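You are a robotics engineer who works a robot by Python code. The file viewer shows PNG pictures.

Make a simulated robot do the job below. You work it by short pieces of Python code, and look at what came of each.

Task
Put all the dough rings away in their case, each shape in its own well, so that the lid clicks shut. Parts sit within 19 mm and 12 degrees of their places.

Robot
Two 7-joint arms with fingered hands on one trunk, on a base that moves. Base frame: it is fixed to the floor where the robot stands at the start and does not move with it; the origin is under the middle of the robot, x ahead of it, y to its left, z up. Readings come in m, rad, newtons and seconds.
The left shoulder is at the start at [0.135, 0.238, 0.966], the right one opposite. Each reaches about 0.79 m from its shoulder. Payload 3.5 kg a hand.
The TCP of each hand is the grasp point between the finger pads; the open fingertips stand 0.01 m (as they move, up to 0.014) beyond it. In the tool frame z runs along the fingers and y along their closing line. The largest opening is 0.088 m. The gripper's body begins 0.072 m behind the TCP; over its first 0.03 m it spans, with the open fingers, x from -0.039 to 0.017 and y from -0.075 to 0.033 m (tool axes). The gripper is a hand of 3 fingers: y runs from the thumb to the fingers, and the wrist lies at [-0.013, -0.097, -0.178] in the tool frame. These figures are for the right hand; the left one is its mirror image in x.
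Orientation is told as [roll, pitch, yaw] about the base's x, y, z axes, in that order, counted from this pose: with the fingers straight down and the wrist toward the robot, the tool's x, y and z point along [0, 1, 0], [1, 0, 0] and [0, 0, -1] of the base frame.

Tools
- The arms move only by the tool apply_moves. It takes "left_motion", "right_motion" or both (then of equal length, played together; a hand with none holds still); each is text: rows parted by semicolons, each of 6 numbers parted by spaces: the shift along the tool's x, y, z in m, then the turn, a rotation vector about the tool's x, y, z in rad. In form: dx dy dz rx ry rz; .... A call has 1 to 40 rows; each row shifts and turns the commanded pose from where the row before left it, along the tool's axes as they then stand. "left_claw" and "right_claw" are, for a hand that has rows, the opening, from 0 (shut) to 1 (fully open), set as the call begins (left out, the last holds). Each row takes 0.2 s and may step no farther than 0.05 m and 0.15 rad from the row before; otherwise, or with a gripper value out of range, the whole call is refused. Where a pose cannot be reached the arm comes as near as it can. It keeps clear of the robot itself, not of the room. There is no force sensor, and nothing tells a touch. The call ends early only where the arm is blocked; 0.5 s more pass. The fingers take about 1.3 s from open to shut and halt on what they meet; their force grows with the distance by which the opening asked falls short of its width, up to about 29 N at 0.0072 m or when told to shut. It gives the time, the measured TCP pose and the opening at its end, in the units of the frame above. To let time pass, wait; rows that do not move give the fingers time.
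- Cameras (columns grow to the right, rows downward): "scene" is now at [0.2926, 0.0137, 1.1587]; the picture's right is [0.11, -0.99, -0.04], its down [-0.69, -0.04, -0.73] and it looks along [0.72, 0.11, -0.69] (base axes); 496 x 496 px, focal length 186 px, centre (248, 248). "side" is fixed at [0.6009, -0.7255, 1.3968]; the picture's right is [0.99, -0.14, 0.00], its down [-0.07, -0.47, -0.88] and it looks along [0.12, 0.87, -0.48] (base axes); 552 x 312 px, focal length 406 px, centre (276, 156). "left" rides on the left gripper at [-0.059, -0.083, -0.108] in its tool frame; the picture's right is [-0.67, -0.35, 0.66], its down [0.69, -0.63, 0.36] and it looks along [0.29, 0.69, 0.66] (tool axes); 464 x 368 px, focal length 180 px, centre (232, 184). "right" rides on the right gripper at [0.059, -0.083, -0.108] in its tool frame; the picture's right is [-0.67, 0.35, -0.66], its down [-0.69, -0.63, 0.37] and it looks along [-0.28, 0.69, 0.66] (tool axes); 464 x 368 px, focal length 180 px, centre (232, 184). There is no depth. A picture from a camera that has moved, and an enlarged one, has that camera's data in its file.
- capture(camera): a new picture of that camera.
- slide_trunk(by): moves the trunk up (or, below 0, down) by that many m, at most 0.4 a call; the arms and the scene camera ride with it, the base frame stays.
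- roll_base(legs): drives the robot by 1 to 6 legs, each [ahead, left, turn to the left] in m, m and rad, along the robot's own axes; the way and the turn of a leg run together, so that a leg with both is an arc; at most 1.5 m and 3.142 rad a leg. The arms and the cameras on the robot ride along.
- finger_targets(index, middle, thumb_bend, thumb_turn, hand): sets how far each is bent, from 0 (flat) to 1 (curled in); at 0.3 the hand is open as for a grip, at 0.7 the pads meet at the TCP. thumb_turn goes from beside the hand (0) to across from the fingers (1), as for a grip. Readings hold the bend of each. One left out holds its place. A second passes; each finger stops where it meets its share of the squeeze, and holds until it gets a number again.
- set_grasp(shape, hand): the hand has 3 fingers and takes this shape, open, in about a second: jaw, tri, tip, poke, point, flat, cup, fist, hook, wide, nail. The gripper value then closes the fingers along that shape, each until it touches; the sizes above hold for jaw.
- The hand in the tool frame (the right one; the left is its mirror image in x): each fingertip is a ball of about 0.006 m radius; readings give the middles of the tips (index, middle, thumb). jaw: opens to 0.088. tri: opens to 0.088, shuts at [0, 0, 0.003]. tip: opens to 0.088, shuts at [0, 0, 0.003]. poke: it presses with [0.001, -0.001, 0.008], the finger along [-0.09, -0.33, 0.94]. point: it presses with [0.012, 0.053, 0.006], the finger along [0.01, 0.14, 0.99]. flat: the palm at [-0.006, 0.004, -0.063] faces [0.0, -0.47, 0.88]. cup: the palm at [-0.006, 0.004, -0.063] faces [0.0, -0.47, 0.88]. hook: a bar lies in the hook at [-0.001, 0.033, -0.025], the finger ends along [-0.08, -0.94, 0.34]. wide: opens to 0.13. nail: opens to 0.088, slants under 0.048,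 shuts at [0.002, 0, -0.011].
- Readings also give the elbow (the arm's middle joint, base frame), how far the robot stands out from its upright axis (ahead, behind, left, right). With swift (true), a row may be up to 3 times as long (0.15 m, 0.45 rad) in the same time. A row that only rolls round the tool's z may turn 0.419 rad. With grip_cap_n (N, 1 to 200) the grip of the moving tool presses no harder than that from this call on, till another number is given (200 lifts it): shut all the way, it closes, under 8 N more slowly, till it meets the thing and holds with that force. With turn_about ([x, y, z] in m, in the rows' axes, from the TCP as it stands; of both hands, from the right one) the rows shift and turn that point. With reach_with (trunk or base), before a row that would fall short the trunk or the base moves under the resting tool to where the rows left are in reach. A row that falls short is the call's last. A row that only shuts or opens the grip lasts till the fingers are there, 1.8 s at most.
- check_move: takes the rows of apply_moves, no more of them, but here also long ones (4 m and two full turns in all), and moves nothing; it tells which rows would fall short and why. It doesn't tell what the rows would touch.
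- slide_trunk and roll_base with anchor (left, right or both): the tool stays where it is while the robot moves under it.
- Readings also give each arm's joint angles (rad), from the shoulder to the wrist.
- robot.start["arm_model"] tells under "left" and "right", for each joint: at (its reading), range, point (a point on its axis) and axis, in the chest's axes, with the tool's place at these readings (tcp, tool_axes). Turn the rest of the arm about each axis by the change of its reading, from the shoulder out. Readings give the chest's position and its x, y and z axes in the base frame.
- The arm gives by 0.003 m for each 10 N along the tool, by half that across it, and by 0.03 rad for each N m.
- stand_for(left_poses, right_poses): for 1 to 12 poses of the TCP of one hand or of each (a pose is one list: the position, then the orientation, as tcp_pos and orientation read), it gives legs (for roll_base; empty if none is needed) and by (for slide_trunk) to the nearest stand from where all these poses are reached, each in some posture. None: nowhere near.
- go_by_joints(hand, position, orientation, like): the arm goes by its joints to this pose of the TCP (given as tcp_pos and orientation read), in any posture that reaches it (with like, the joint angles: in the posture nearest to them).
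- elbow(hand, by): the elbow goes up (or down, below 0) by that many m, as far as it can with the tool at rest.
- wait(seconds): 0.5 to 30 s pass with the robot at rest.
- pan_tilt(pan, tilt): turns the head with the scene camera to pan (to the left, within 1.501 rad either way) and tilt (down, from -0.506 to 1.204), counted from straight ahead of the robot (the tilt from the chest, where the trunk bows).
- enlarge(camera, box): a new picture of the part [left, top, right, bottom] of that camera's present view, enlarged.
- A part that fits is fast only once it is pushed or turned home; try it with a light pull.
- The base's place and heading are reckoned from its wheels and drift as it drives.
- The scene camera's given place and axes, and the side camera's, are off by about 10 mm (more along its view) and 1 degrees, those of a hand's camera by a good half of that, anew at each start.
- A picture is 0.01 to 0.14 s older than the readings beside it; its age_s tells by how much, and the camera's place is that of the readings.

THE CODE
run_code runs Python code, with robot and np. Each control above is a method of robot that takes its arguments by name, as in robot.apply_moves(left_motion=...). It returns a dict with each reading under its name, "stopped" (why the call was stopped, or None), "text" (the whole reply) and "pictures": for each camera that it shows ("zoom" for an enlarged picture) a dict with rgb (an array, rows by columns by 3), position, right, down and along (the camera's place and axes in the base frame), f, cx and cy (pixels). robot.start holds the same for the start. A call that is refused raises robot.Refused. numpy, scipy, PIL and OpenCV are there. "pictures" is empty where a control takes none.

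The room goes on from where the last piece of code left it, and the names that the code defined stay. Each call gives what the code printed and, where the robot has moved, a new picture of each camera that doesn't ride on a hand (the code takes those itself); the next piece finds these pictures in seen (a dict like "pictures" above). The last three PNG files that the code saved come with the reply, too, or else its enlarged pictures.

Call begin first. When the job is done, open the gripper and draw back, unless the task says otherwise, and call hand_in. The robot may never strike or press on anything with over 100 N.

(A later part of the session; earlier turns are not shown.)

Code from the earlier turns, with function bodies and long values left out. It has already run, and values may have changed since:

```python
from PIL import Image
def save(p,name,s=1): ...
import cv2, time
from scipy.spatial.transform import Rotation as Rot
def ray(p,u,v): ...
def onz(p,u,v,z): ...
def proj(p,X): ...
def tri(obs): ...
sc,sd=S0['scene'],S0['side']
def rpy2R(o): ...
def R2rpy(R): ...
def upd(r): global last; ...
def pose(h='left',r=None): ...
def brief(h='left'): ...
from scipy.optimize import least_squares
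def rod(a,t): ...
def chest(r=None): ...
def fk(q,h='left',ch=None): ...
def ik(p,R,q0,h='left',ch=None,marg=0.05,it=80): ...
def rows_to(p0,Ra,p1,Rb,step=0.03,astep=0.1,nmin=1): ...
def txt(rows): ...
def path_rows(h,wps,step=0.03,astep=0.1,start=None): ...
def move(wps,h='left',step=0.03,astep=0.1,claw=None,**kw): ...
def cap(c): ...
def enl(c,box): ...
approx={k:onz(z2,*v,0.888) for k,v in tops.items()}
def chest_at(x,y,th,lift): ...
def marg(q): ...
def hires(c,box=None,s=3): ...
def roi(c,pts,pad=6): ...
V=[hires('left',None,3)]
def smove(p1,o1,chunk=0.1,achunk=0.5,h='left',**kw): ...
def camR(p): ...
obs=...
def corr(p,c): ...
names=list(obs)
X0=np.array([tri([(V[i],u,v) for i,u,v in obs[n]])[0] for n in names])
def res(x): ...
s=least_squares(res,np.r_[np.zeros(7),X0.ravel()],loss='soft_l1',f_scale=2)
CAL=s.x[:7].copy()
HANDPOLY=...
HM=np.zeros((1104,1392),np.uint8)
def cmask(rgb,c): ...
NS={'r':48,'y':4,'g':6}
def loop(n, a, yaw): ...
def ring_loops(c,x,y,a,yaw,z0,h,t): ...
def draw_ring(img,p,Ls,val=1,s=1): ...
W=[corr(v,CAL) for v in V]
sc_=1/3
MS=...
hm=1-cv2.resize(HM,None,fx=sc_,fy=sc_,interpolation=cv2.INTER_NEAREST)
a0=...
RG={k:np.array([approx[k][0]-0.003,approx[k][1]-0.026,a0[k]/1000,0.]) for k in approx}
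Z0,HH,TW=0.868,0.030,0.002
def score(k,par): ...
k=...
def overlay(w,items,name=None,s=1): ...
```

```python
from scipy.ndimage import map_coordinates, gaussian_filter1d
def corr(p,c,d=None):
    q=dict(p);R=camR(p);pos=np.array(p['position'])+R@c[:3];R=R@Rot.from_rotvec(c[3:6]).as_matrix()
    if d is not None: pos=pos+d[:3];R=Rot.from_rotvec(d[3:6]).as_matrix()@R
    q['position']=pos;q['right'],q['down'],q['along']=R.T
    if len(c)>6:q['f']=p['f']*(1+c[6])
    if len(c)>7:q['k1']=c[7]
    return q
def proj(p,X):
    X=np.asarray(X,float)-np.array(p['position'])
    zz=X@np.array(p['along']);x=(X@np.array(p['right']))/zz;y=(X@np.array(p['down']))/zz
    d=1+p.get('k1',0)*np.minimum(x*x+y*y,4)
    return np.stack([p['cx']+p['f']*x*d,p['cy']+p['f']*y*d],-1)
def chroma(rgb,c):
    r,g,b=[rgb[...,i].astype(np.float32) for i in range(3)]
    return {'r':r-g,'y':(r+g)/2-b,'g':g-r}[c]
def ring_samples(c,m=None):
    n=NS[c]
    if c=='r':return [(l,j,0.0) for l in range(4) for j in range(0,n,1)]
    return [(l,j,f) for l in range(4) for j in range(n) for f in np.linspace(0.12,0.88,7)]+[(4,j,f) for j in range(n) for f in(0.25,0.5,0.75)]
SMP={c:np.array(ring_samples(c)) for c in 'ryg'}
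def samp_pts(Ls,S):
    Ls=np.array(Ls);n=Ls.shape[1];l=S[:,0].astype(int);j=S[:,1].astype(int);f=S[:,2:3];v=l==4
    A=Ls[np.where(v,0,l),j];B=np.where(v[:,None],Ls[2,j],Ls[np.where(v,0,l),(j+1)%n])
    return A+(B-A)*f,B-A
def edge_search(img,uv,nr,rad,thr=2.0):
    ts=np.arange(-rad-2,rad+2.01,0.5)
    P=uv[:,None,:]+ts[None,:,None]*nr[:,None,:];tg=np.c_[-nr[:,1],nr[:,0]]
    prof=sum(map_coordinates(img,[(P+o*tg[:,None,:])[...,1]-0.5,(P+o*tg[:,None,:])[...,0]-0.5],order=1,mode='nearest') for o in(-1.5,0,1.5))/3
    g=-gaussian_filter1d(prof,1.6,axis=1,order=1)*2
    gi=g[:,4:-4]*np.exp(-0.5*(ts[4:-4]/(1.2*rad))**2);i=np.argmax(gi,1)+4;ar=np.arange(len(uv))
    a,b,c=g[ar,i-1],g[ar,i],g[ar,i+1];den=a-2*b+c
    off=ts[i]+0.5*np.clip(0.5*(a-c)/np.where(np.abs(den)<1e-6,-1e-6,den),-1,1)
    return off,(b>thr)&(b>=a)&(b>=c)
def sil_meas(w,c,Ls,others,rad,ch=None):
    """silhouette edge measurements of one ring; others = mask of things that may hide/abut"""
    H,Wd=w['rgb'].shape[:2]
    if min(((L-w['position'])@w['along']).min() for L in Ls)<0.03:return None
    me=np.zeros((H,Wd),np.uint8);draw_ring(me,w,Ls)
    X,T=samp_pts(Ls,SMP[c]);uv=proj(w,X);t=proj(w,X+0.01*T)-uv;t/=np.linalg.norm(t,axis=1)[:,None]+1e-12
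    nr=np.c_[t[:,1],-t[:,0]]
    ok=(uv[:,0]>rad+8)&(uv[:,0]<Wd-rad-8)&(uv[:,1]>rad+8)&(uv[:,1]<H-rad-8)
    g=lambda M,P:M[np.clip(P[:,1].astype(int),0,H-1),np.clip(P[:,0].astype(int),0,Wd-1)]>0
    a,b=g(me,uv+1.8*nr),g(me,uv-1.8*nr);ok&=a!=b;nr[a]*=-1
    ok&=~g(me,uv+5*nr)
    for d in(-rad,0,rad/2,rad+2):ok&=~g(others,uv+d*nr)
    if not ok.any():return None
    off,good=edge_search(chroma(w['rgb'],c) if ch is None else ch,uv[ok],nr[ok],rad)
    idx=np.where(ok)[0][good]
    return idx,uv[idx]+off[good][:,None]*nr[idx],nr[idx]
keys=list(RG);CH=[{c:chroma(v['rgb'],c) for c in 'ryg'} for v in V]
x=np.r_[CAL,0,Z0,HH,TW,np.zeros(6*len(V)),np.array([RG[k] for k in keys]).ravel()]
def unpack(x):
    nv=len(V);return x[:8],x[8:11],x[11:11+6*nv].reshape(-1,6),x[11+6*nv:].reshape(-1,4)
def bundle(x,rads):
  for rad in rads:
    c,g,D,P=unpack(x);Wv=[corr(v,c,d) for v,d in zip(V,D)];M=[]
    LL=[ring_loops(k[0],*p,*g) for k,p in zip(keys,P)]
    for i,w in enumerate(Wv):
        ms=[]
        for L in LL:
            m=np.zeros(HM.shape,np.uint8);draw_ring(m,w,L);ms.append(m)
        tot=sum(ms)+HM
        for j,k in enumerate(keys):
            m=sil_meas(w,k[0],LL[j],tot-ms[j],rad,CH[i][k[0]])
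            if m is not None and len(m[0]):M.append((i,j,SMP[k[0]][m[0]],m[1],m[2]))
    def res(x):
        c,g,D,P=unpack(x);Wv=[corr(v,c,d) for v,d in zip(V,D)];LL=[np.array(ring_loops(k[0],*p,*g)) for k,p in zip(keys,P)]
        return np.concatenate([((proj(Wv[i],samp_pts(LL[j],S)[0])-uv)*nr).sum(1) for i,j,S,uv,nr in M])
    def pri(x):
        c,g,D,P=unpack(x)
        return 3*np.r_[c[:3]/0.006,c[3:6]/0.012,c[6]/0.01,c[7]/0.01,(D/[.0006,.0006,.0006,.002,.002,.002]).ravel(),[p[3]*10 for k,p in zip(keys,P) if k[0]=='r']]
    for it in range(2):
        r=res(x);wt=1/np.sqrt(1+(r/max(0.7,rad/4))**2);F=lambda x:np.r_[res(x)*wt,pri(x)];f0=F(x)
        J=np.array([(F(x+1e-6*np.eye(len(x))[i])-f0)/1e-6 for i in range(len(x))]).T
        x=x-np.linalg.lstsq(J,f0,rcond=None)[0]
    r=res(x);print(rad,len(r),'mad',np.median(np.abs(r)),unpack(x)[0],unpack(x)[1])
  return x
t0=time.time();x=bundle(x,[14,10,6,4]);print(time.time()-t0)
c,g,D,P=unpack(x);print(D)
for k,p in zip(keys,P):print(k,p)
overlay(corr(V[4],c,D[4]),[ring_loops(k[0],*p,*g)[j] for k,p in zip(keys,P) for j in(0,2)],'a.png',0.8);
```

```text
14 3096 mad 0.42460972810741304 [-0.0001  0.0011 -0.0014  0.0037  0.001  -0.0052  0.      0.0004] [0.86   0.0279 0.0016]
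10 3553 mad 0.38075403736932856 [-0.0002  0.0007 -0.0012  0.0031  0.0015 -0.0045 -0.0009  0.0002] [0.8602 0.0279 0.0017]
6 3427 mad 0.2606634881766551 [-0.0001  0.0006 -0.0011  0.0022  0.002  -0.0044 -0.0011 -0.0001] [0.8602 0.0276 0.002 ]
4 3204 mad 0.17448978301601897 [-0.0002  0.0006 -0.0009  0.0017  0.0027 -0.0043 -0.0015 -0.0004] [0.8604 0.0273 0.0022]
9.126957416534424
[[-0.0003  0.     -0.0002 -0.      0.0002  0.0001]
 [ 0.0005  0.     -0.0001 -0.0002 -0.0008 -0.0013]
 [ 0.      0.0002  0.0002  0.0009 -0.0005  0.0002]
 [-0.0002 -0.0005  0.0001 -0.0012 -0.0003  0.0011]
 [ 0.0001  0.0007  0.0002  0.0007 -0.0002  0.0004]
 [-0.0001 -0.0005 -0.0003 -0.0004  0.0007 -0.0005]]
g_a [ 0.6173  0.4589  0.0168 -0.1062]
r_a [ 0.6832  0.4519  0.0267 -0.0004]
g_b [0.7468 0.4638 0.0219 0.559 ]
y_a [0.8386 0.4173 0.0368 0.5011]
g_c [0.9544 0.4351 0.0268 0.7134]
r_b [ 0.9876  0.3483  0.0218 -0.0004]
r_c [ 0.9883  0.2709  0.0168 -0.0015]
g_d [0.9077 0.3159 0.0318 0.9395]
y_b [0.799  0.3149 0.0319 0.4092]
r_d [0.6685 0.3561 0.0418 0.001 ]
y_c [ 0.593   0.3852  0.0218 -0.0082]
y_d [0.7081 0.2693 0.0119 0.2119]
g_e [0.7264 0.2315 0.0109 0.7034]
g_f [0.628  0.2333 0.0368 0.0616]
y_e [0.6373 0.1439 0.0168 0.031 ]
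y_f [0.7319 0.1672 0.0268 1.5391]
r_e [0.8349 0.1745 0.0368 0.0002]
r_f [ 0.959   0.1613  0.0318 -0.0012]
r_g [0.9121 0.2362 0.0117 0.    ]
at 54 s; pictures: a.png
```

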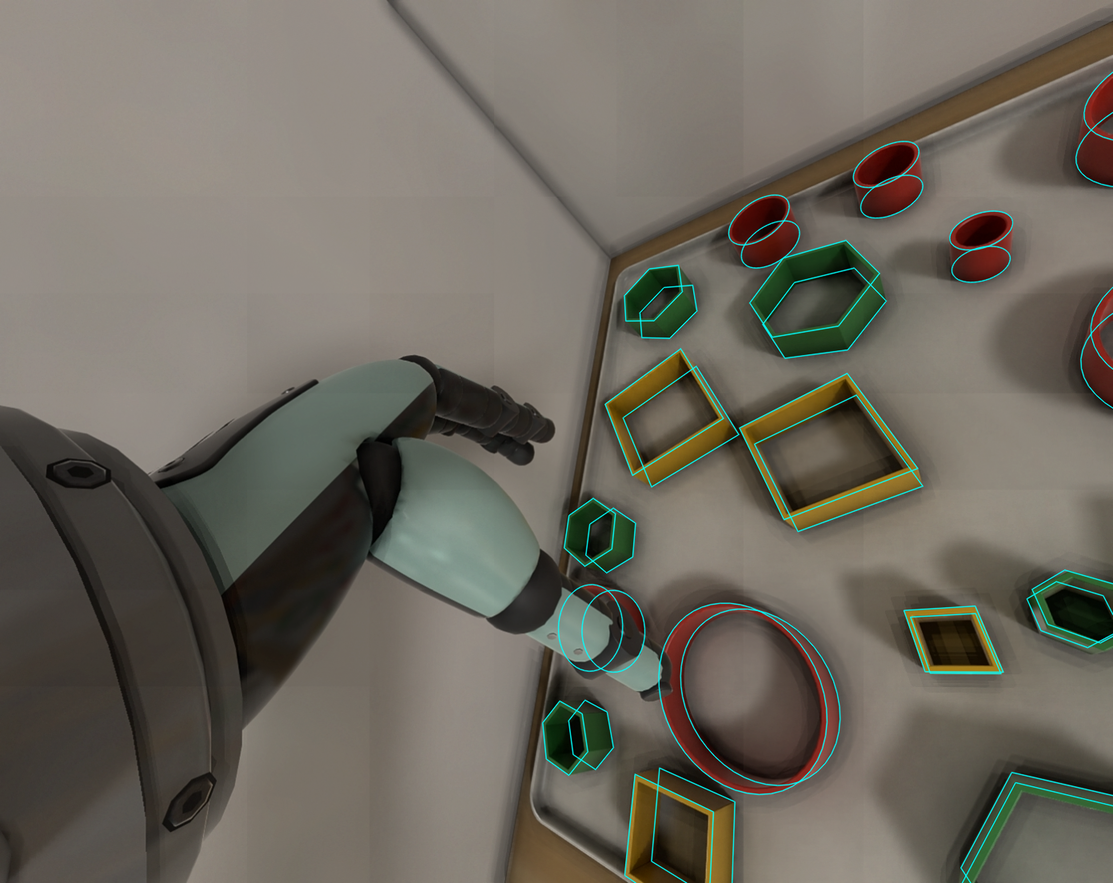

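```python
x=bundle(x,[4]);CAL,G,D,P=unpack(x);Z0,HH,TW=G
RG={k:p.copy() for k,p in zip(keys,P)}
RG['g_e'][2]=0.0118
for k in RG: RG[k][2]=round((RG[k][2]-0.0018)/0.005)*0.005+0.0018
W=[corr(v,CAL,d) for v,d in zip(V,D)]
for n in ['cfl','cnl','sq1','sq2','sq3','lid1','lid2','lid3','lid4']:
    X,e=tri([(W[i],u,v) for i,u,v in obs[n]]);print(n,X,np.round(np.array(e)*1000,1))
def crop(p,box,s=1,gain=1.6):
    im=Image.fromarray(np.clip(p['rgb'][box[1]:box[3],box[0]:box[2]]*float(gain),0,255).astype(np.uint8))
    return im.resize((int(im.width*s),int(im.height*s)),Image.LANCZOS)
crop(V[0],[1000,0,1392,600],2,2).save('a.png')
smove([0.80,0.1,1.0],[0,0,0]);smove([0.76,0.0,0.96],[0,0,-0.3]);brief()
V.append(hires('left',None,3));save(V[-1],'b.png')
```

```text
4 3196 mad 0.15031185465070857 [-0.0003  0.0005 -0.0009  0.0015  0.0028 -0.0043 -0.0017 -0.0005] [0.8605 0.0271 0.0023]
cfl [0.7616 0.0504 0.8925] [0.4 0.2 0.3 0.4]
cnl [0.6491 0.0493 0.8934] [0.3 0.6 0.7]
sq1 [ 0.7455 -0.1496  0.8744] [0.1 0.1]
sq2 [ 0.7456 -0.0663  0.874 ] [0.2 0.2]
sq3 [ 0.6632 -0.067   0.8704] [0.1 0.1]
lid1 [0.9738 0.0571 0.8598] [1.3 0.9 0.6 0.9]
lid2 [0.8511 0.0741 0.8628] [0.6 0.2 0.5 0.8]
lid3 [ 0.9252 -0.2601  0.8589] [0.5 0.5]
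lid4 [ 0.803  -0.2406  0.8602] [0.7 0.7]
left p [0.7594, -0.0, 0.9575] o [0.001, 0.0, -0.305] w 0.0877 elb [0.4855, 0.2481, 1.0634] q [0.265, 0.564, -0.173, 1.855, 0.796, -1.667, 1.063] out [0.541, 0.259, 0.464, 0.483]
at 60 s; pictures: scene, side, a.png, b.png
```

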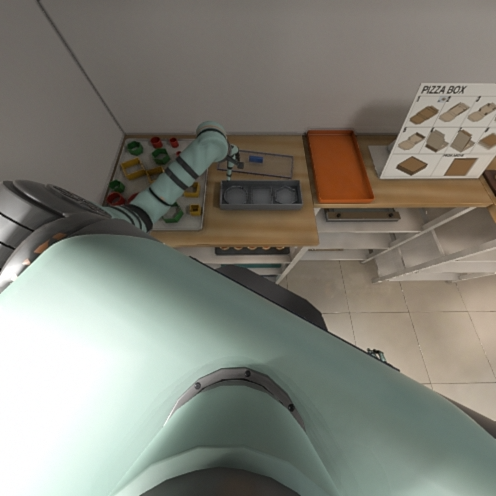

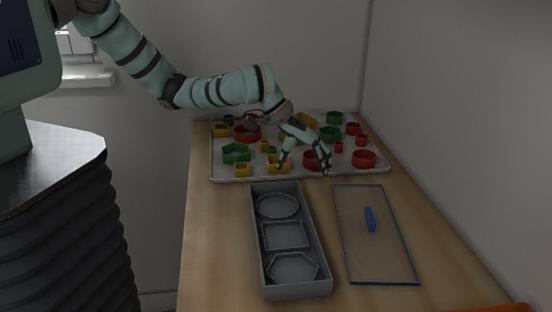

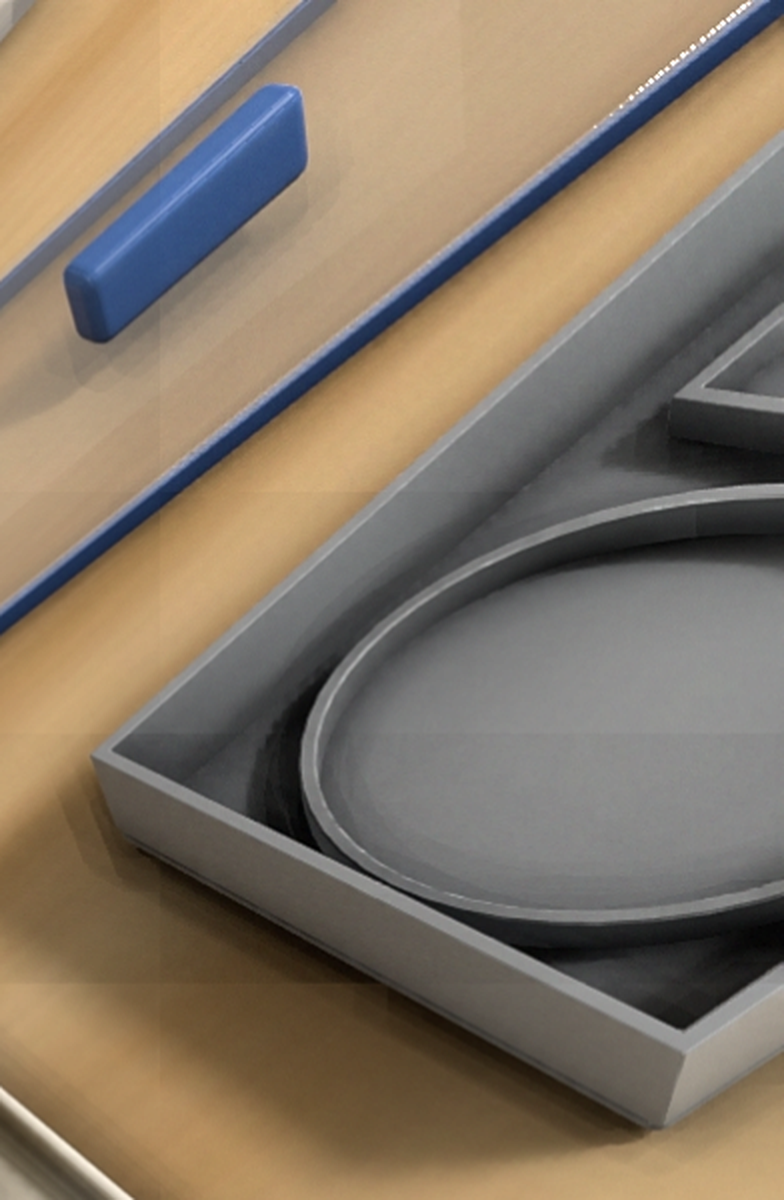

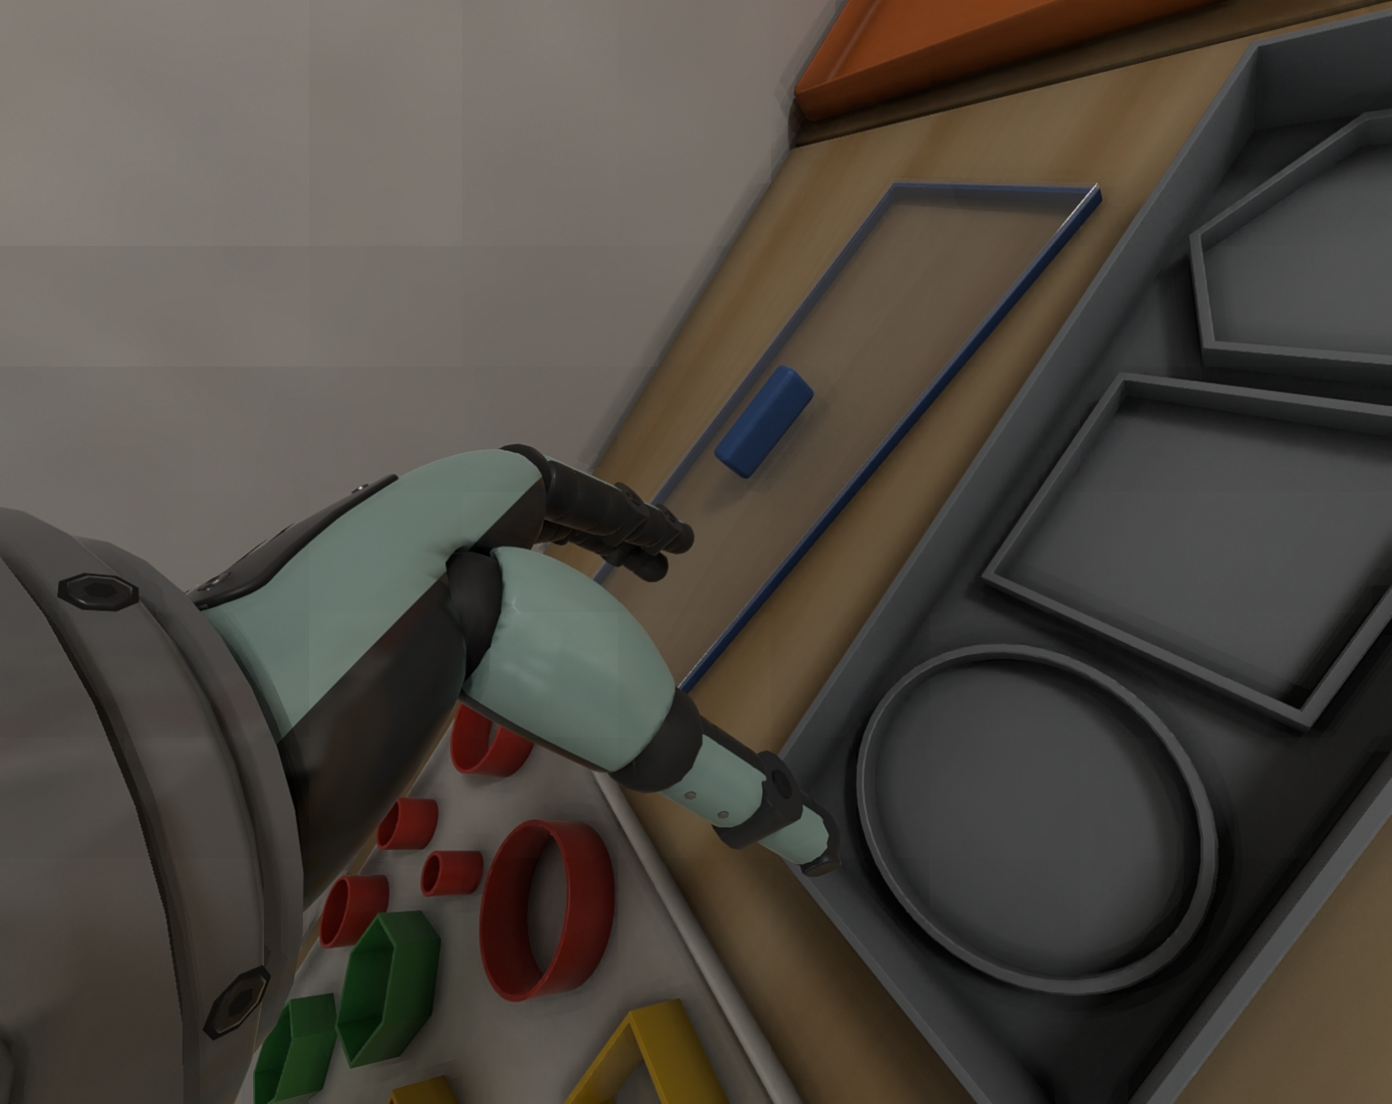

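```python
W.append(corr(V[-1],CAL))
def rect(hx,hy): return np.array([[hx,hy],[-hx,hy],[-hx,-hy],[hx,-hy]])
def case_loops(q):
    cx,cy,yaw,hx,hy,t,zt,yr,ar,ys,as_,yh,ah,tw,zw,dx=q
    Rz=rod([0,0,1],yaw)[:2,:2];f=lambda L,z:np.c_[L@Rz.T+[cx,cy],np.full(len(L),z)]
    out=[f(rect(hx,hy),zt),f(rect(hx-t,hy-t),zt)]
    for n,y,a,yw in((48,yr,ar,0),(4,ys,as_,0),(6,yh,ah,np.pi/2)):
        out+=[f(loop(n,a+tw,yw)+[dx,y],zw),f(loop(n,a,yw)+[dx,y],zw)]
    return out
def loop_samples(L,m):
    fr=np.array([0.]) if len(L)>10 else np.linspace(0.08,0.92,m)
    T=np.roll(L,-1,0)-L
    return (L[:,None]+T[:,None]*fr[None,:,None]).reshape(-1,3),np.repeat(T,len(fr),0)
def inimg(w,uv,m=10,mask=None):
    H,Wd=w['rgb'].shape[:2];ok=(uv[:,0]>m)&(uv[:,0]<Wd-m)&(uv[:,1]>m)&(uv[:,1]<H-m)
    if mask is not None: ok&=mask[np.clip(uv[:,1].astype(int),0,H-1),np.clip(uv[:,0].astype(int),0,Wd-1)]==0
    return ok
HMd=cv2.dilate(HM,np.ones((15,15),np.uint8))
def fit_case(q,views,rads,free=None,masks=None,use=range(8)):
    q=np.array(q,float);free=list(range(len(q))) if free is None else free
    for rad in rads:
        M=[];LL=case_loops(q)
        for vi,w in enumerate(views):
            rgb=w['rgb'].astype(np.float32);blue=rgb[...,2]
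            for li in use:
                L=LL[li]
                X,T=loop_samples(L,25 if li<2 else 10);N=np.c_[T[:,1],-T[:,0],0*T[:,0]];N/=np.linalg.norm(N,axis=1)[:,None]
                if li%2:N=-N
                uv=proj(w,X);t=proj(w,X+0.01*T)-uv;t/=np.linalg.norm(t,axis=1)[:,None];nr=np.c_[t[:,1],-t[:,0]]
                nr*=np.sign(((proj(w,X+0.001*N)-uv)*nr).sum(1))[:,None]
                ok=inimg(w,uv,12,HMd if masks is None else masks[vi])&(((X-w['position'])@w['along'])>0.03)
                if li>=2:
                    Y=X+(w['position']-X)*((q[6]-X[:,2])/(w['position'][2]-X[:,2]))[:,None]
                    Yl=(Y[:,:2]-q[:2])@rod([0,0,1],q[2])[:2,:2];ok&=(np.abs(Yl)<q[3:5]-q[5]-0.002).all(1)
                if not ok.any():continue
                off,good=edge_search(blue,uv[ok],nr[ok],rad,1.2);idx=np.where(ok)[0][good]
                M.append((w,li,idx,uv[idx]+off[good][:,None]*nr[idx],nr[idx]))
        def res(z):
            qq=q.copy();qq[free]=z;LL=case_loops(qq)
            return np.concatenate([((proj(w,loop_samples(LL[li],25 if li<2 else 10)[0][idx])-uv)*nr).sum(1) for w,li,idx,uv,nr in M])
        s=least_squares(res,q[free],loss='cauchy',f_scale=max(0.6,rad/4),x_scale=1e-3);q[free]=s.x
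    print(len(s.fun),'mad',np.median(np.abs(s.fun)),q)
    return q
for nm,(i,u,v,z) in {'cfr':(2,933,375,0.893),'cnr':(2,1267,368,0.893),'h1':(2,923,497,.873),'h2':(2,1180,538,.873),'r1':(1,878,720,.873),'r2':(1,1127,745,.873)}.items():print(nm,onz(W[i],u,v,z))
Q=[0.7035,-0.1057,-0.008,0.0563,0.1557,0.003,0.893,0.0955,0.0445,-0.0025,0.039,-0.094,0.039,0.003,0.873,0]
Q=fit_case(Q,[W[i] for i in(0,1,2,3,6)],[12,8,6,4,3,3])
overlay(W[2],case_loops(Q),'a.png');
```

```text
cfr [ 0.7623 -0.2594  0.893 ]
cnr [ 0.6476 -0.2591  0.893 ]
h1 [ 0.7527 -0.2043  0.873 ]
h2 [ 0.6557 -0.2039  0.873 ]
r1 [0.7322 0.0286 0.873 ]
r2 [ 0.6719 -0.0422  0.873 ]
1154 mad 0.3633395308075804 [ 0.7046 -0.1044  0.0003  0.0575  0.155   0.0029  0.8938  0.096   0.0441 -0.0041  0.0394 -0.1003  0.0395  0.0029  0.8721  0.0002]
at 60 s; pictures: a.png
```

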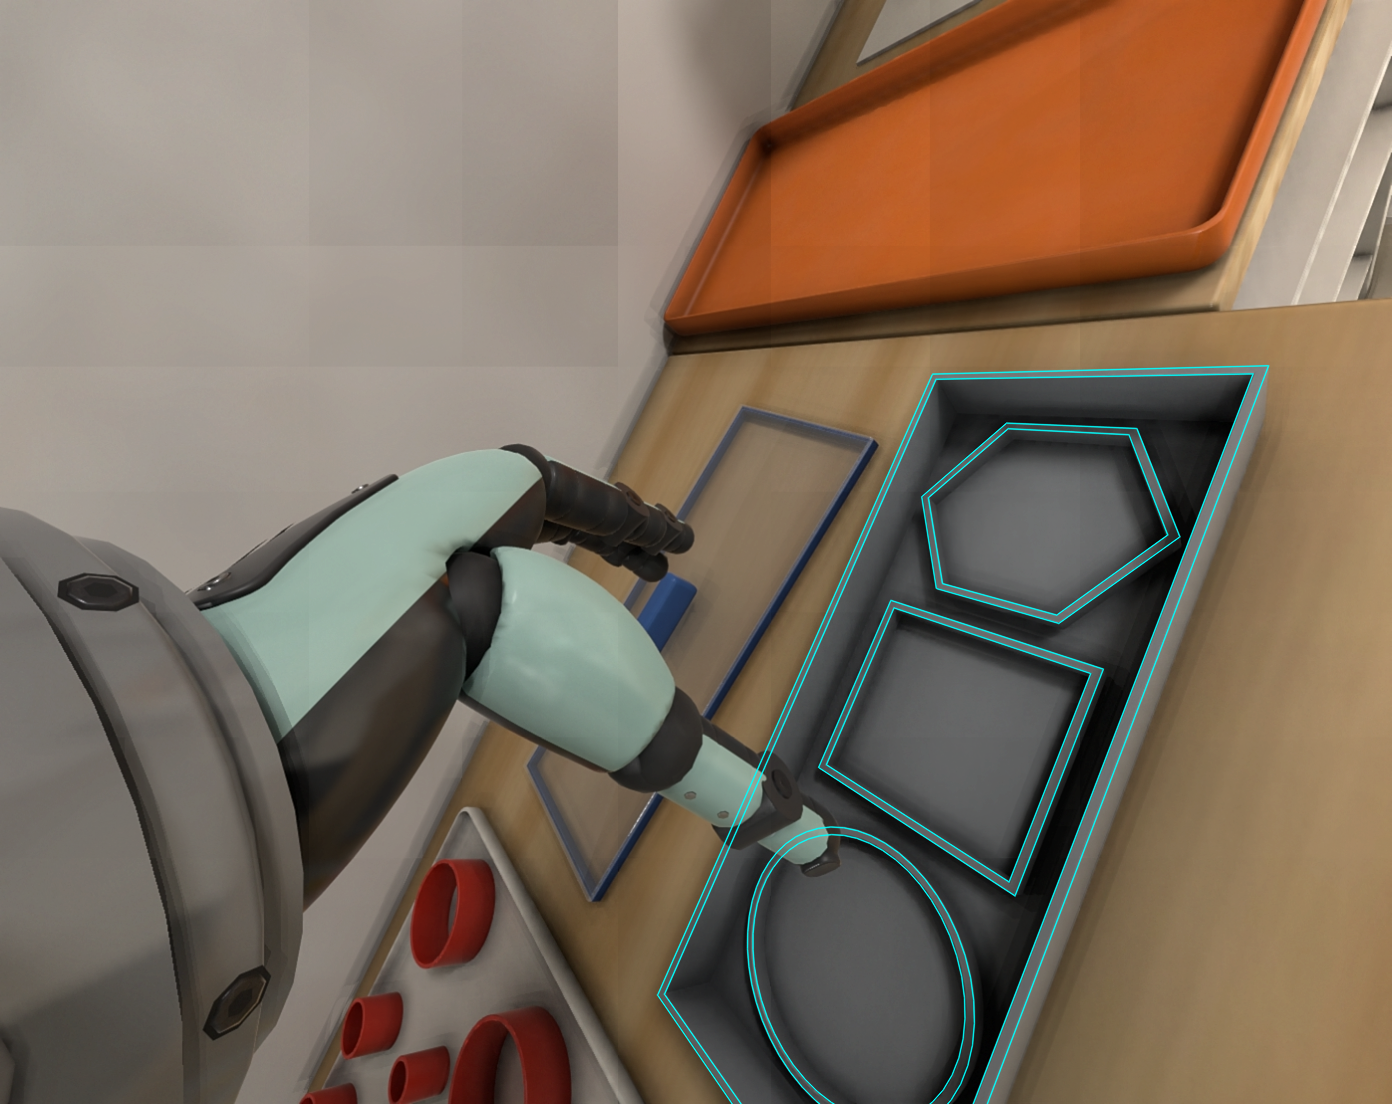

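```python
def z_on_vertical(w,xy,uv):
    zs=np.linspace(0.84,0.9,601);d=np.linalg.norm(proj(w,np.c_[np.tile(xy,(601,1)),zs])-uv,axis=1);return zs[d.argmin()],d.min()
LL=case_loops(Q)
w=W[6];ims=[]
for X in (LL[5][3],LL[7][4],LL[1][3]):
    uv=proj(w,X).astype(int);b=[max(uv[0]-60,0),max(uv[1]-30,0)];b+= [b[0]+120,b[1]+120]
    im=np.array(crop(w,b,4,2.5))
    for z in(0.856,0.86,0.864,0.868):
        u=(proj(w,np.r_[X[:2],z])-b[:2])*4;cv2.circle(im,tuple(u.astype(int)),2,(255,0,0),-1);cv2.putText(im,str(z),tuple(u.astype(int)+[25,4]),0,0.45,(255,255,0))
    ims.append(im)
save({'rgb':np.hstack(ims)},'a.png')
smove([0.72,-0.1,1.0],[0,0,0])
def claw(wd,**kw): 
    upd(robot.apply_moves(left_motion='0 0 0 0 0 0',left_claw=float(np.clip(wd/0.088,0,1)),**kw));return last['left_width']
FT=[];ims=[]
for wd in(0.088,0.075,0.06,0.045,0.03,0.02):
    claw(wd);print(wd,last['left_width'],last['left_fingertips'],last['left_bend']);FT.append((last['left_width'],np.array(last['left_fingertips'])))
    if wd in(0.088,0.06,0.03):
        uv=proj(sd,[0.70,-0.1,1.04]);ims.append(enl('side',[uv[0]-70,uv[1]-40,uv[0]+70,uv[1]+45])['rgb'])
save({'rgb':np.vstack(ims)},'b.png')
```

```text
0.088 0.0877 [[-0.0051, 0.049, 0.0023], [0.0092, 0.0504, 0.0034], [0.0006, -0.0505, 0.0009]] [0.3, 0.3, 0.3, 0.97]
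0.075 0.0737 [[-0.0052, 0.0419, 0.0033], [0.009, 0.0446, 0.0031], [0.0, -0.0413, 0.003]] [0.37, 0.36, 0.37, 0.98]
0.06 0.061 [[-0.0047, 0.0364, 0.0034], [0.0093, 0.0356, 0.0029], [0.0, -0.0357, 0.0034]] [0.43, 0.43, 0.42, 0.99]
0.045 0.0436 [[-0.0044, 0.0273, 0.0035], [0.0091, 0.0279, 0.0032], [0.0, -0.028, 0.0021]] [0.5, 0.5, 0.5, 1.0]
0.03 0.0269 [[-0.0054, 0.0194, 0.0041], [0.0084, 0.0192, 0.0025], [0.0003, -0.0195, 0.0029]] [0.57, 0.57, 0.58, 1.0]
0.02 0.0193 [[-0.0055, 0.0156, 0.0043], [0.0094, 0.0163, 0.0036], [0.0004, -0.0153, 0.0017]] [0.61, 0.6, 0.61, 1.0]
at 69 s; pictures: scene, side, a.png, b.png
```

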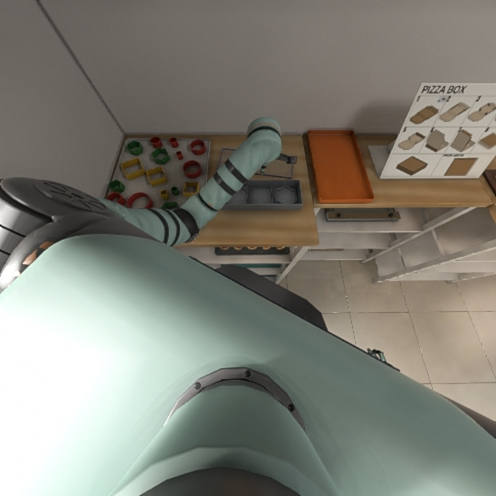

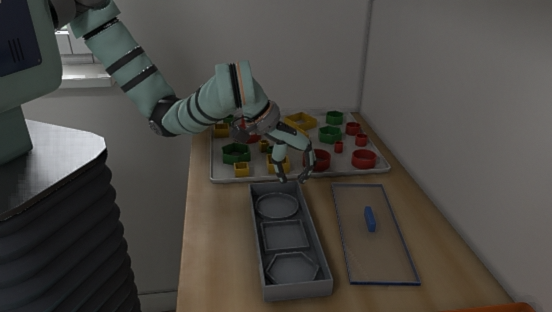

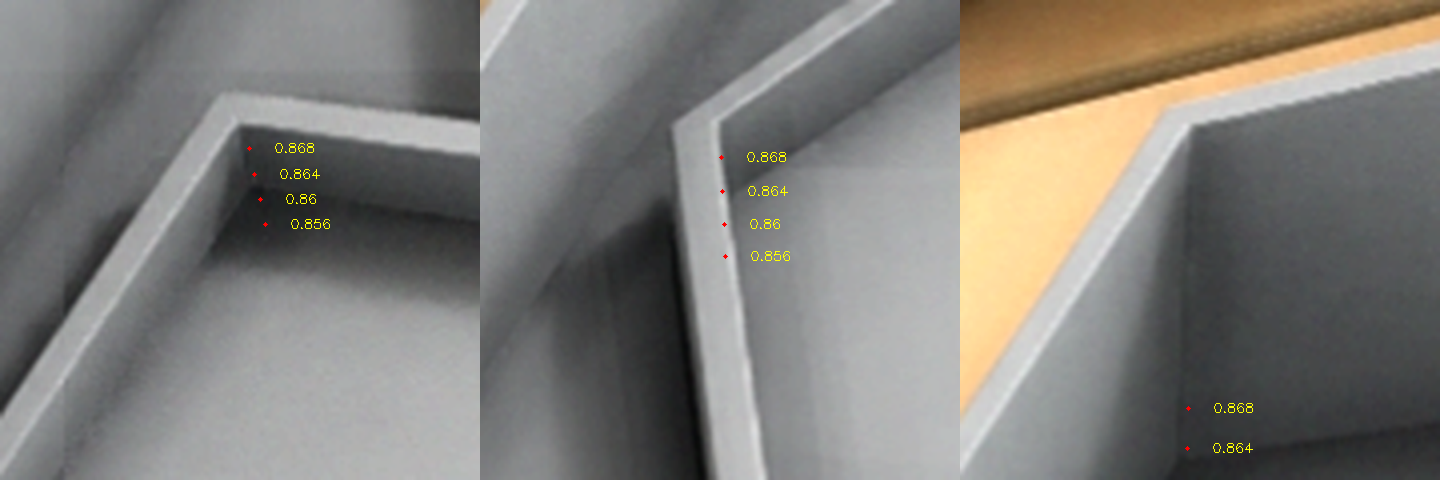

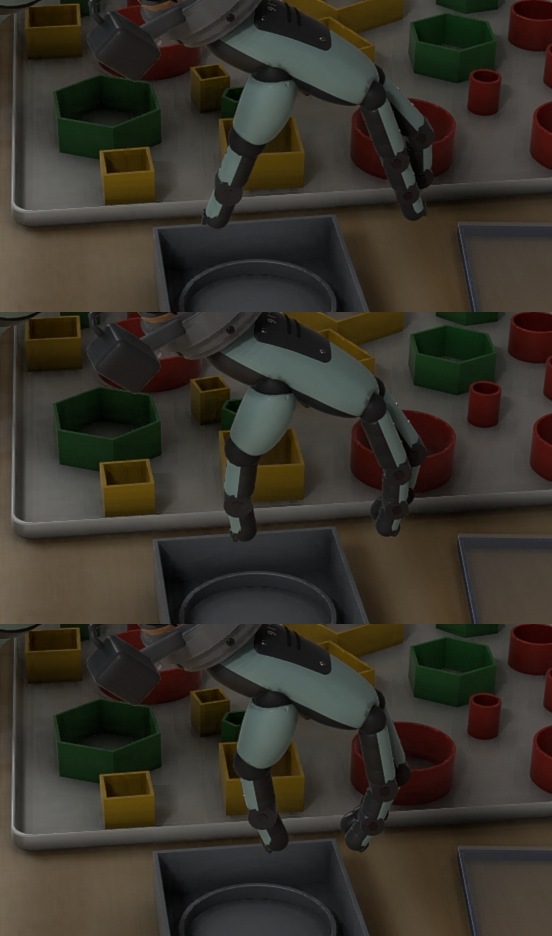

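```python
k=1/0.7
print('table corner',tri([(W[4],535*k,228*k),(W[5],455*k,408*k),(W[3],416*k,290*k)]))
print('tray fr',tri([(W[0],750,337),(W[3],662*k,204*k),(W[2],469,809),(W[5],872*k,143*k)]))
print('wall corner line',tri([(W[4],535*k,228*k),(W[5],455*k,408*k)]))
def plane_pt(w,u,v,ax,val):
    o,d=ray(w,u,v);return o+d*(val-o[ax])/d[ax]
for X in(1.05,1.06,1.07):print(X,plane_pt(W[4],345*k,5*k,0,X),plane_pt(W[5],5*k,198*k,0,X),plane_pt(W[3],5*k,10*k,0,X))
def sdf(c,par,P):
    d=np.atleast_2d(P)[:,:2]-par[:2]
    if c=='r':return np.linalg.norm(d,axis=1)-par[2]
    L=loop(NS[c],par[2],par[3]);return np.array([-cv2.pointPolygonTest((L*1000).astype(np.float32),(float(p[0]*1000),float(p[1]*1000)),True)/1000 for p in d])
def tips_xy(xy,yaw,w):
    f=np.array([np.cos(yaw),np.sin(yaw)]);l=np.array([-f[1],f[0]]);h=w/2+0.006
    return np.array([xy+f*h-0.007*l,xy+f*h+0.007*l,xy-f*h-0.001*l])
def clearance(k,yaw,present,extra=0.012):
    T=tips_xy(RG[k][:2],yaw,2*RG[k][2]+extra)
    return min([sdf(j[0],RG[j],T).min() for j in present if j!=k]+[1])-0.006
ORDER=sorted(RG,key=lambda k:('ygr'.index(k[0]),RG[k][2]))
pres=set(RG)
for k in ORDER:
    if k[0]=='r':ys=np.arange(-1.6,1.61,0.4)
    else:
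        st=2*np.pi/NS[k[0]];ys=[y for y in RG[k][3]+st*np.arange(-6,6) if -1.7<y<1.7]
    print(k,RG[k],' '.join('%.2f:%d'%(y,1000*clearance(k,y,pres)) for y in ys));pres.remove(k)
```

```text
table corner (array([1.0594, 0.5135, 0.8577]), [np.float64(0.002599749022157221), np.float64(0.002205244135016271), np.float64(0.0027371354407078287)])
tray fr (array([1.0126, 0.1158, 0.867 ]), [np.float64(0.0005072092205972787), np.float64(0.0007198426755174347), np.float64(0.0015002059904250522), np.float64(0.0013144193380571572)])
wall corner line (array([1.0638, 0.5177, 0.8518]), [np.float64(0.001900653126246619), np.float64(0.0019006531262468792)])
1.05 [1.05   0.5082 1.1285] [1.05   0.5059 1.2094] [1.05   0.4988 1.3131]
1.06 [1.06   0.515  1.1282] [1.06   0.5143 1.2122] [1.06   0.513  1.3183]
1.07 [1.07   0.5219 1.1279] [1.07   0.5228 1.2149] [1.07   0.5271 1.3235]
y_d [0.708  0.2693 0.0118 0.212 ] -1.36:0 0.21:16
y_e [0.6373 0.1439 0.0168 0.0298] -1.54:12 0.03:32 1.60:12
y_c [ 0.593   0.3852  0.0218 -0.0082] -1.58:21 -0.01:0 1.56:19
y_f [0.7319 0.1672 0.0268 1.5394] -1.60:8 -0.03:21 1.54:7
y_b [0.799  0.3148 0.0318 0.4093] -1.16:38 0.41:25
y_a [0.8385 0.4172 0.0368 0.5013] -1.07:34 0.50:33
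g_e [0.7261 0.2314 0.0118 0.6745] -1.42:51 -0.37:33 0.67:36
g_a [ 0.6172  0.4588  0.0168 -0.1128] -1.16:18 -0.11:5 0.93:17
g_b [0.7468 0.4637 0.0218 0.5605] -1.53:29 -0.49:9 0.56:3 1.61:36
g_c [0.9542 0.4351 0.0268 0.7126] -1.38:25 -0.33:39 0.71:52
g_d [0.9076 0.3159 0.0318 0.9385] -1.16:19 -0.11:18 0.94:20
g_f [0.628  0.2333 0.0368 0.0616] -0.99:59 0.06:65 1.11:32
r_g [0.912  0.2362 0.0118 0.0006] -1.60:27 -1.20:25 -0.80:25 -0.40:27 -0.00:33 0.40:33 0.80:32 1.20:36 1.60:30
r_c [ 0.9882  0.2709  0.0168 -0.0007] -1.60:20 -1.20:24 -0.80:33 -0.40:44 -0.00:48 0.40:36 0.80:26 1.20:20 1.60:21
r_b [ 0.9875  0.3483  0.0218 -0.0003] -1.60:116 -1.20:118 -0.80:126 -0.40:138 -0.00:148 0.40:135 0.80:124 1.20:118 1.60:118
r_a [ 0.6832  0.4519  0.0268 -0.0004] -1.60:9 -1.20:13 -0.80:25 -0.40:40 -0.00:50 0.40:34 0.80:20 1.20:11 1.60:11
r_f [ 0.9589  0.1613  0.0318 -0.0012] -1.60:85 -1.20:67 -0.80:51 -0.40:40 -0.00:38 0.40:46 0.80:61 1.20:79 1.60:76
r_e [0.8348 0.1745 0.0368 0.0004] -1.60:165 -1.20:153 -0.80:149 -0.40:155 -0.00:169 0.40:187 0.80:193 1.20:174 1.60:158
r_d [ 0.6685  0.3561  0.0418 -0.    ] -1.60:994 -1.20:994 -0.80:994 -0.40:994 -0.00:994 0.40:994 0.80:994 1.20:994 1.60:994
at 69 s; pictures: none, as the robot has not moved
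```

```python
def smove(p1,o1,chunk=0.12,achunk=0.6,h='left',**kw):
    p0,Ra=pose(h);p1=np.array(p1,float);Rb=o1 if np.shape(o1)==(3,3) else rpy2R(o1)
    rv=Rot.from_matrix(Rb@Ra.T).as_rotvec()
    n=int(max(1,np.ceil(np.linalg.norm(p1-p0)/chunk),np.ceil(np.linalg.norm(rv)/achunk)))
    for i in range(1,n+1):
        e=move([(p0+(p1-p0)*i/n,Rot.from_rotvec(rv*i/n).as_matrix()@Ra)],h,**kw)
        el=last['left_elbow']
        if last.get('stopped') or np.linalg.norm(e[:3])>0.008: brief();raise RuntimeError('move short %s'%e)
        if el[1]>0.40 or el[2]<0.99: brief();raise RuntimeError('elbow')
    return e
claw(0.038)
smove([0.708,0.269,0.95],[0,0,0.21]);brief()
for i in range(4):
    r=robot.capture(camera='left');p=r['pictures']['left']
    if i==0:print(r.keys())
    print(r.get('time'),r.get('left_tcp_pos'),r.get('left_orientation'),p['position'],p['along'])
    if i in(1,2): upd(robot.wait(seconds=0.5));print(' w',last['time'],last['left_tcp_pos'],last['left_orientation'],last['left_fingertips'])
wall=np.array([[0.5,0.514,0.856],[1.06,0.514,0.856]])
im=overlay(W[4],[np.array([[xx,0.514,0.856] for xx in np.linspace(0.52,1.06,30)])]);save({'rgb':im[250:1104,550:900]},'a.png')
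```

```text
left p [0.706, 0.2698, 0.9498] o [-0.007, 0.007, 0.207] w 0.0371 elb [0.3491, 0.3782, 1.0824] q [-0.34, 0.7, 0.346, 2.054, 0.857, -1.557, 1.157] out [0.344, 0.26, 0.567, 0.482]
dict_keys(['stopped', 'text', 'taken', 'pictures'])
None None None [0.638  0.1968 1.0606] [ 0.616   0.4183 -0.6675]
None None None [0.638  0.1968 1.0606] [ 0.616   0.4183 -0.6675]
 w 76.4 [0.7058, 0.2698, 0.9499] [-0.005, 0.008, 0.208] [[-0.0043, 0.0249, 0.0037], [0.0089, 0.0254, 0.0041], [-0.0008, -0.0266, 0.002]]
None None None [0.6377 0.1965 1.0606] [ 0.616   0.4197 -0.6666]
 w 76.9 [0.7058, 0.2696, 0.9498] [-0.005, 0.008, 0.208] [[-0.0043, 0.0249, 0.0037], [0.0089, 0.0254, 0.0041], [-0.0008, -0.0266, 0.002]]
None None None [0.6378 0.1964 1.0605] [ 0.6158  0.4197 -0.6668]
at 77 s; pictures: scene, side, a.png
```

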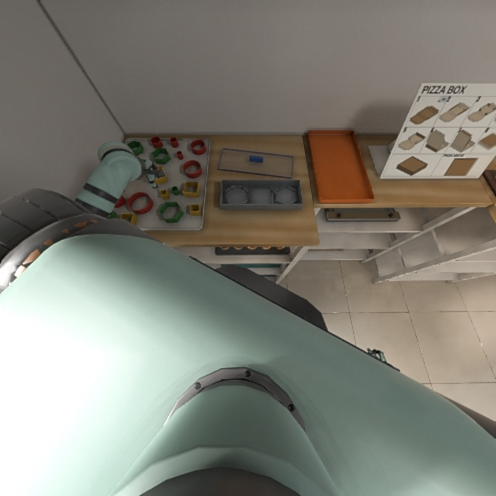

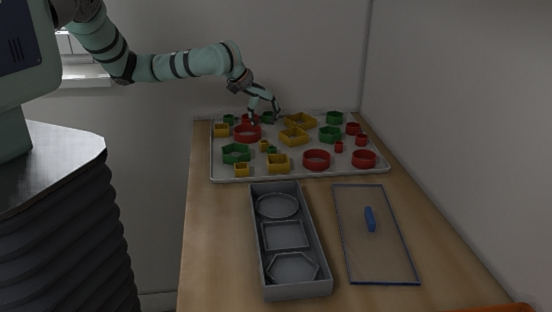

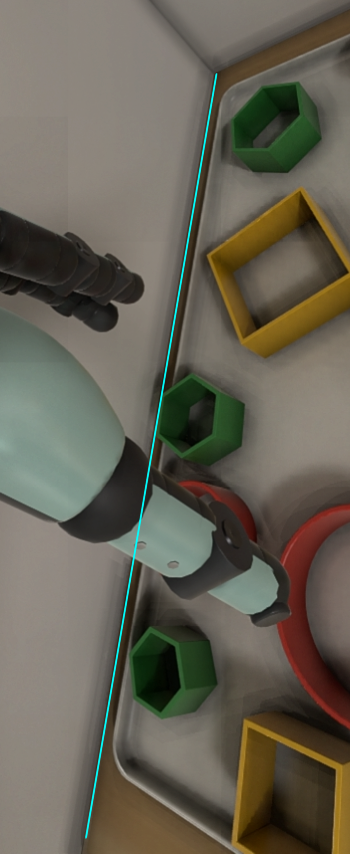

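```python
_s=[(v['tcp'],v) for v in V]+[(pose(),p)]
CT=np.mean([R.T@(v['position']-P) for (P,R),v in _s],0)
CR=Rot.from_matrix([R.T@camR(v) for (P,R),v in _s]).mean().as_matrix()
print(CT,CR.T)
def tool_of(p):
    R=Rot.from_matrix(camR(p)).as_matrix()@CR.T;return np.array(p['position'])-R@CT,R
def tool(): return tool_of(cap('left'))
def go(wps,step=0.03,astep=0.1,hold=1,**kw):
    rows,p,R=path_rows('left',wps,step,astep,start=tool());rows+=[np.zeros(6)]*hold
    for i in range(0,len(rows),40):
        upd(robot.apply_moves(left_motion=txt(rows[i:i+40]),**kw))
        if last.get('stopped'):raise RuntimeError('stopped')
    P,RR=tool()
    return np.r_[P-p,Rot.from_matrix(RR@R.T).as_rotvec()]
def fine(p,R,tol=0.0006,atol=0.006,n=3,step=0.01):
    R=R if np.shape(R)==(3,3) else rpy2R(R)
    for i in range(n):
        e=go([(p,R)],step=step)
        if np.linalg.norm(e[:3])<tol and np.linalg.norm(e[3:])<atol:break
    return e
def look(pts,s=3,pad=8):
    b=corr(cap('left'),CAL);uv=proj(b,np.array(pts))
    v=hires('left',[uv[:,0].min()-pad,uv[:,1].min()-pad,uv[:,0].max()+pad,uv[:,1].max()+pad],s)
    w=corr(v,CAL);w['tool']=tool_of(v);w['tips']=np.array(last['left_fingertips']);return w
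print(fine([0.708,0.269,0.925],[0,0,0.21]))
w=look(np.vstack(ring_loops('y',*RG['y_d'],Z0,HH,TW)),4,50)
P,R=w['tool'];T=P+w['tips']@R.T
im=overlay(w,[ring_loops(k[0],*RG[k],Z0,HH,TW)[j] for k in RG for j in(0,2)])
for t in T:
    cv2.circle(im,tuple(proj(w,t).astype(int)),int(w['f']*0.006/np.linalg.norm(t-w['position'])),(255,0,255),1)
save({'rgb':im},'a.png',1.5)
```

```text
[-0.0584 -0.0829 -0.1091] [[-0.6701 -0.3486  0.6553]
 [ 0.6854 -0.6295  0.3661]
 [ 0.2849  0.6944  0.6607]]
[ 0.0006 -0.0009  0.0006  0.0006 -0.0061 -0.0001]
at 79 s; pictures: scene, side, a.png
```

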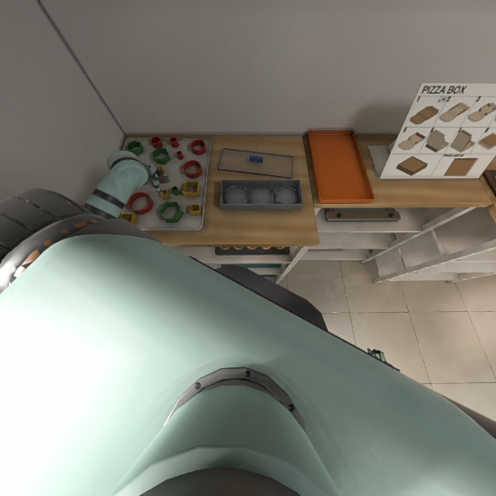

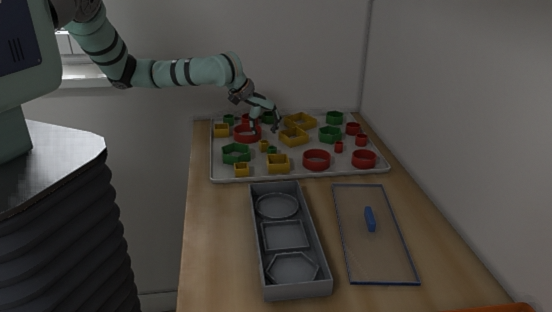

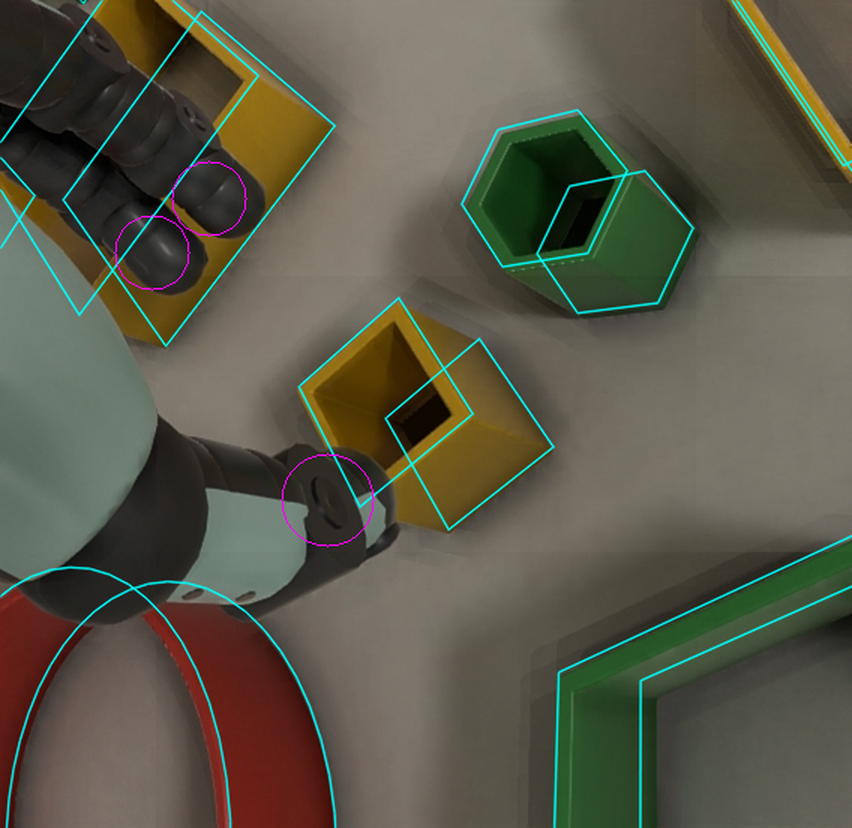

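```python
go([([0.72,0.25,1.0],[0,0,0.2])]);claw(0.088)
for pp,oo in [([0.80,0.22,0.98],[0,-0.5,0.1]),([0.80,0.16,1.0],[0.45,0.0,0.0]),([0.80,0.14,1.0],[-0.25,0.25,0.0])]:
    smove(pp,oo);upd(robot.wait(seconds=0.5));brief()
    V.append(hires('left',None,3))
CH=[{c:chroma(v['rgb'],c) for c in 'ryg'} for v in V]
x=np.r_[CAL,G,np.zeros(6*len(V)),np.array([RG[k] for k in keys]).ravel()]
x=bundle(x,[10,6,4,4]);c,g,D,P=unpack(x);print(D);print('tool-frame cam offset',CR@c[:3])
print(np.round((P-np.array([RG[k] for k in keys]))*1000,1).T)
```

```text
left p [0.7983, 0.2214, 0.9795] o [-0.001, -0.499, 0.1] w 0.0835 elb [0.3728, 0.3367, 1.0564] q [-0.208, 0.611, 0.197, 1.95, 0.171, -1.011, 1.096] out [0.457, 0.26, 0.563, 0.483]
left p [0.8001, 0.1613, 0.9998] o [0.446, -0.001, 0.002] w 0.0835 elb [0.4839, 0.2478, 1.0567] q [0.26, 0.543, 0.068, 1.827, 0.583, -2.063, 1.0] out [0.497, 0.259, 0.511, 0.483]
left p [0.8001, 0.1413, 0.9989] o [-0.248, 0.252, 0.0] w 0.0835 elb [0.4951, 0.2267, 1.0557] q [0.335, 0.456, 0.494, 1.665, 1.164, -2.122, 1.03] out [0.502, 0.259, 0.533, 0.482]
10 4626 mad 0.2235702326681772 [-0.0033 -0.0013 -0.0036  0.001   0.0025 -0.0044 -0.002  -0.0003] [0.8648 0.0273 0.0021]
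6 4828 mad 0.17324390647045548 [-0.0033 -0.0014 -0.0037  0.0007  0.0023 -0.0043 -0.0015 -0.0004] [0.8651 0.0272 0.0022]
4 4750 mad 0.14972206148934203 [-0.0033 -0.0014 -0.0037  0.0006  0.0024 -0.0044 -0.0018 -0.0005] [0.8652 0.0271 0.0023]
4 4726 mad 0.1461946008719443 [-0.0033 -0.0014 -0.0037  0.0006  0.0024 -0.0044 -0.0018 -0.0005] [0.8652 0.0271 0.0023]
[[-0.0005  0.0002 -0.0002 -0.0003 -0.     -0.    ]
 [ 0.0005  0.0002 -0.0001 -0.0003 -0.0004 -0.0013]
 [ 0.      0.0003  0.0002  0.001  -0.0003  0.0004]
 [-0.0003 -0.0003 -0.     -0.0012 -0.0005  0.0013]
 [-0.      0.0007  0.0003  0.0004  0.0001  0.0003]
 [-0.0003 -0.0005 -0.0003 -0.0007  0.0014 -0.0002]
 [-0.     -0.0001  0.0002  0.0011 -0.0006 -0.0009]
 [-0.0001  0.     -0.0001 -0.0002  0.0003 -0.0002]
 [ 0.0007 -0.0002 -0.0002 -0.0003 -0.0009 -0.0003]
 [ 0.0001 -0.0004  0.0003  0.0001 -0.0005  0.0006]]
tool-frame cam offset [ 0.0002 -0.0006 -0.0052]
[[-0.2 -0.2 -0.3 -0.3 -0.5 -0.4 -0.4 -0.3 -0.2 -0.1 -0.2 -0.1 -1.  -0.   0.1 -0.1 -0.1 -0.2 -0.2]
 [ 0.1  0.1  0.1  0.1  0.1  0.3  0.3  0.2  0.1  0.1  0.1  0.1 -0.6  0.1  0.1  0.3  0.3  0.4  0.3]
 [ 0.  -0.   0.1  0.  -0.  -0.  -0.1  0.   0.1 -0.   0.1  0.1  0.1  0.   0.   0.1 -0.  -0.  -0. ]
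 [ 4.3  0.1 -1.1  0.6 -0.4 -0.8 -0.3  0.6  0.9 -0.5  0.4 -3.2 -2.9  0.6 -0.9 -0.3 -2.7 -1.3 -0.2]]
at 94 s; pictures: scene, side, 280_zoom.png, 281_zoom.png, 282_zoom.png
```

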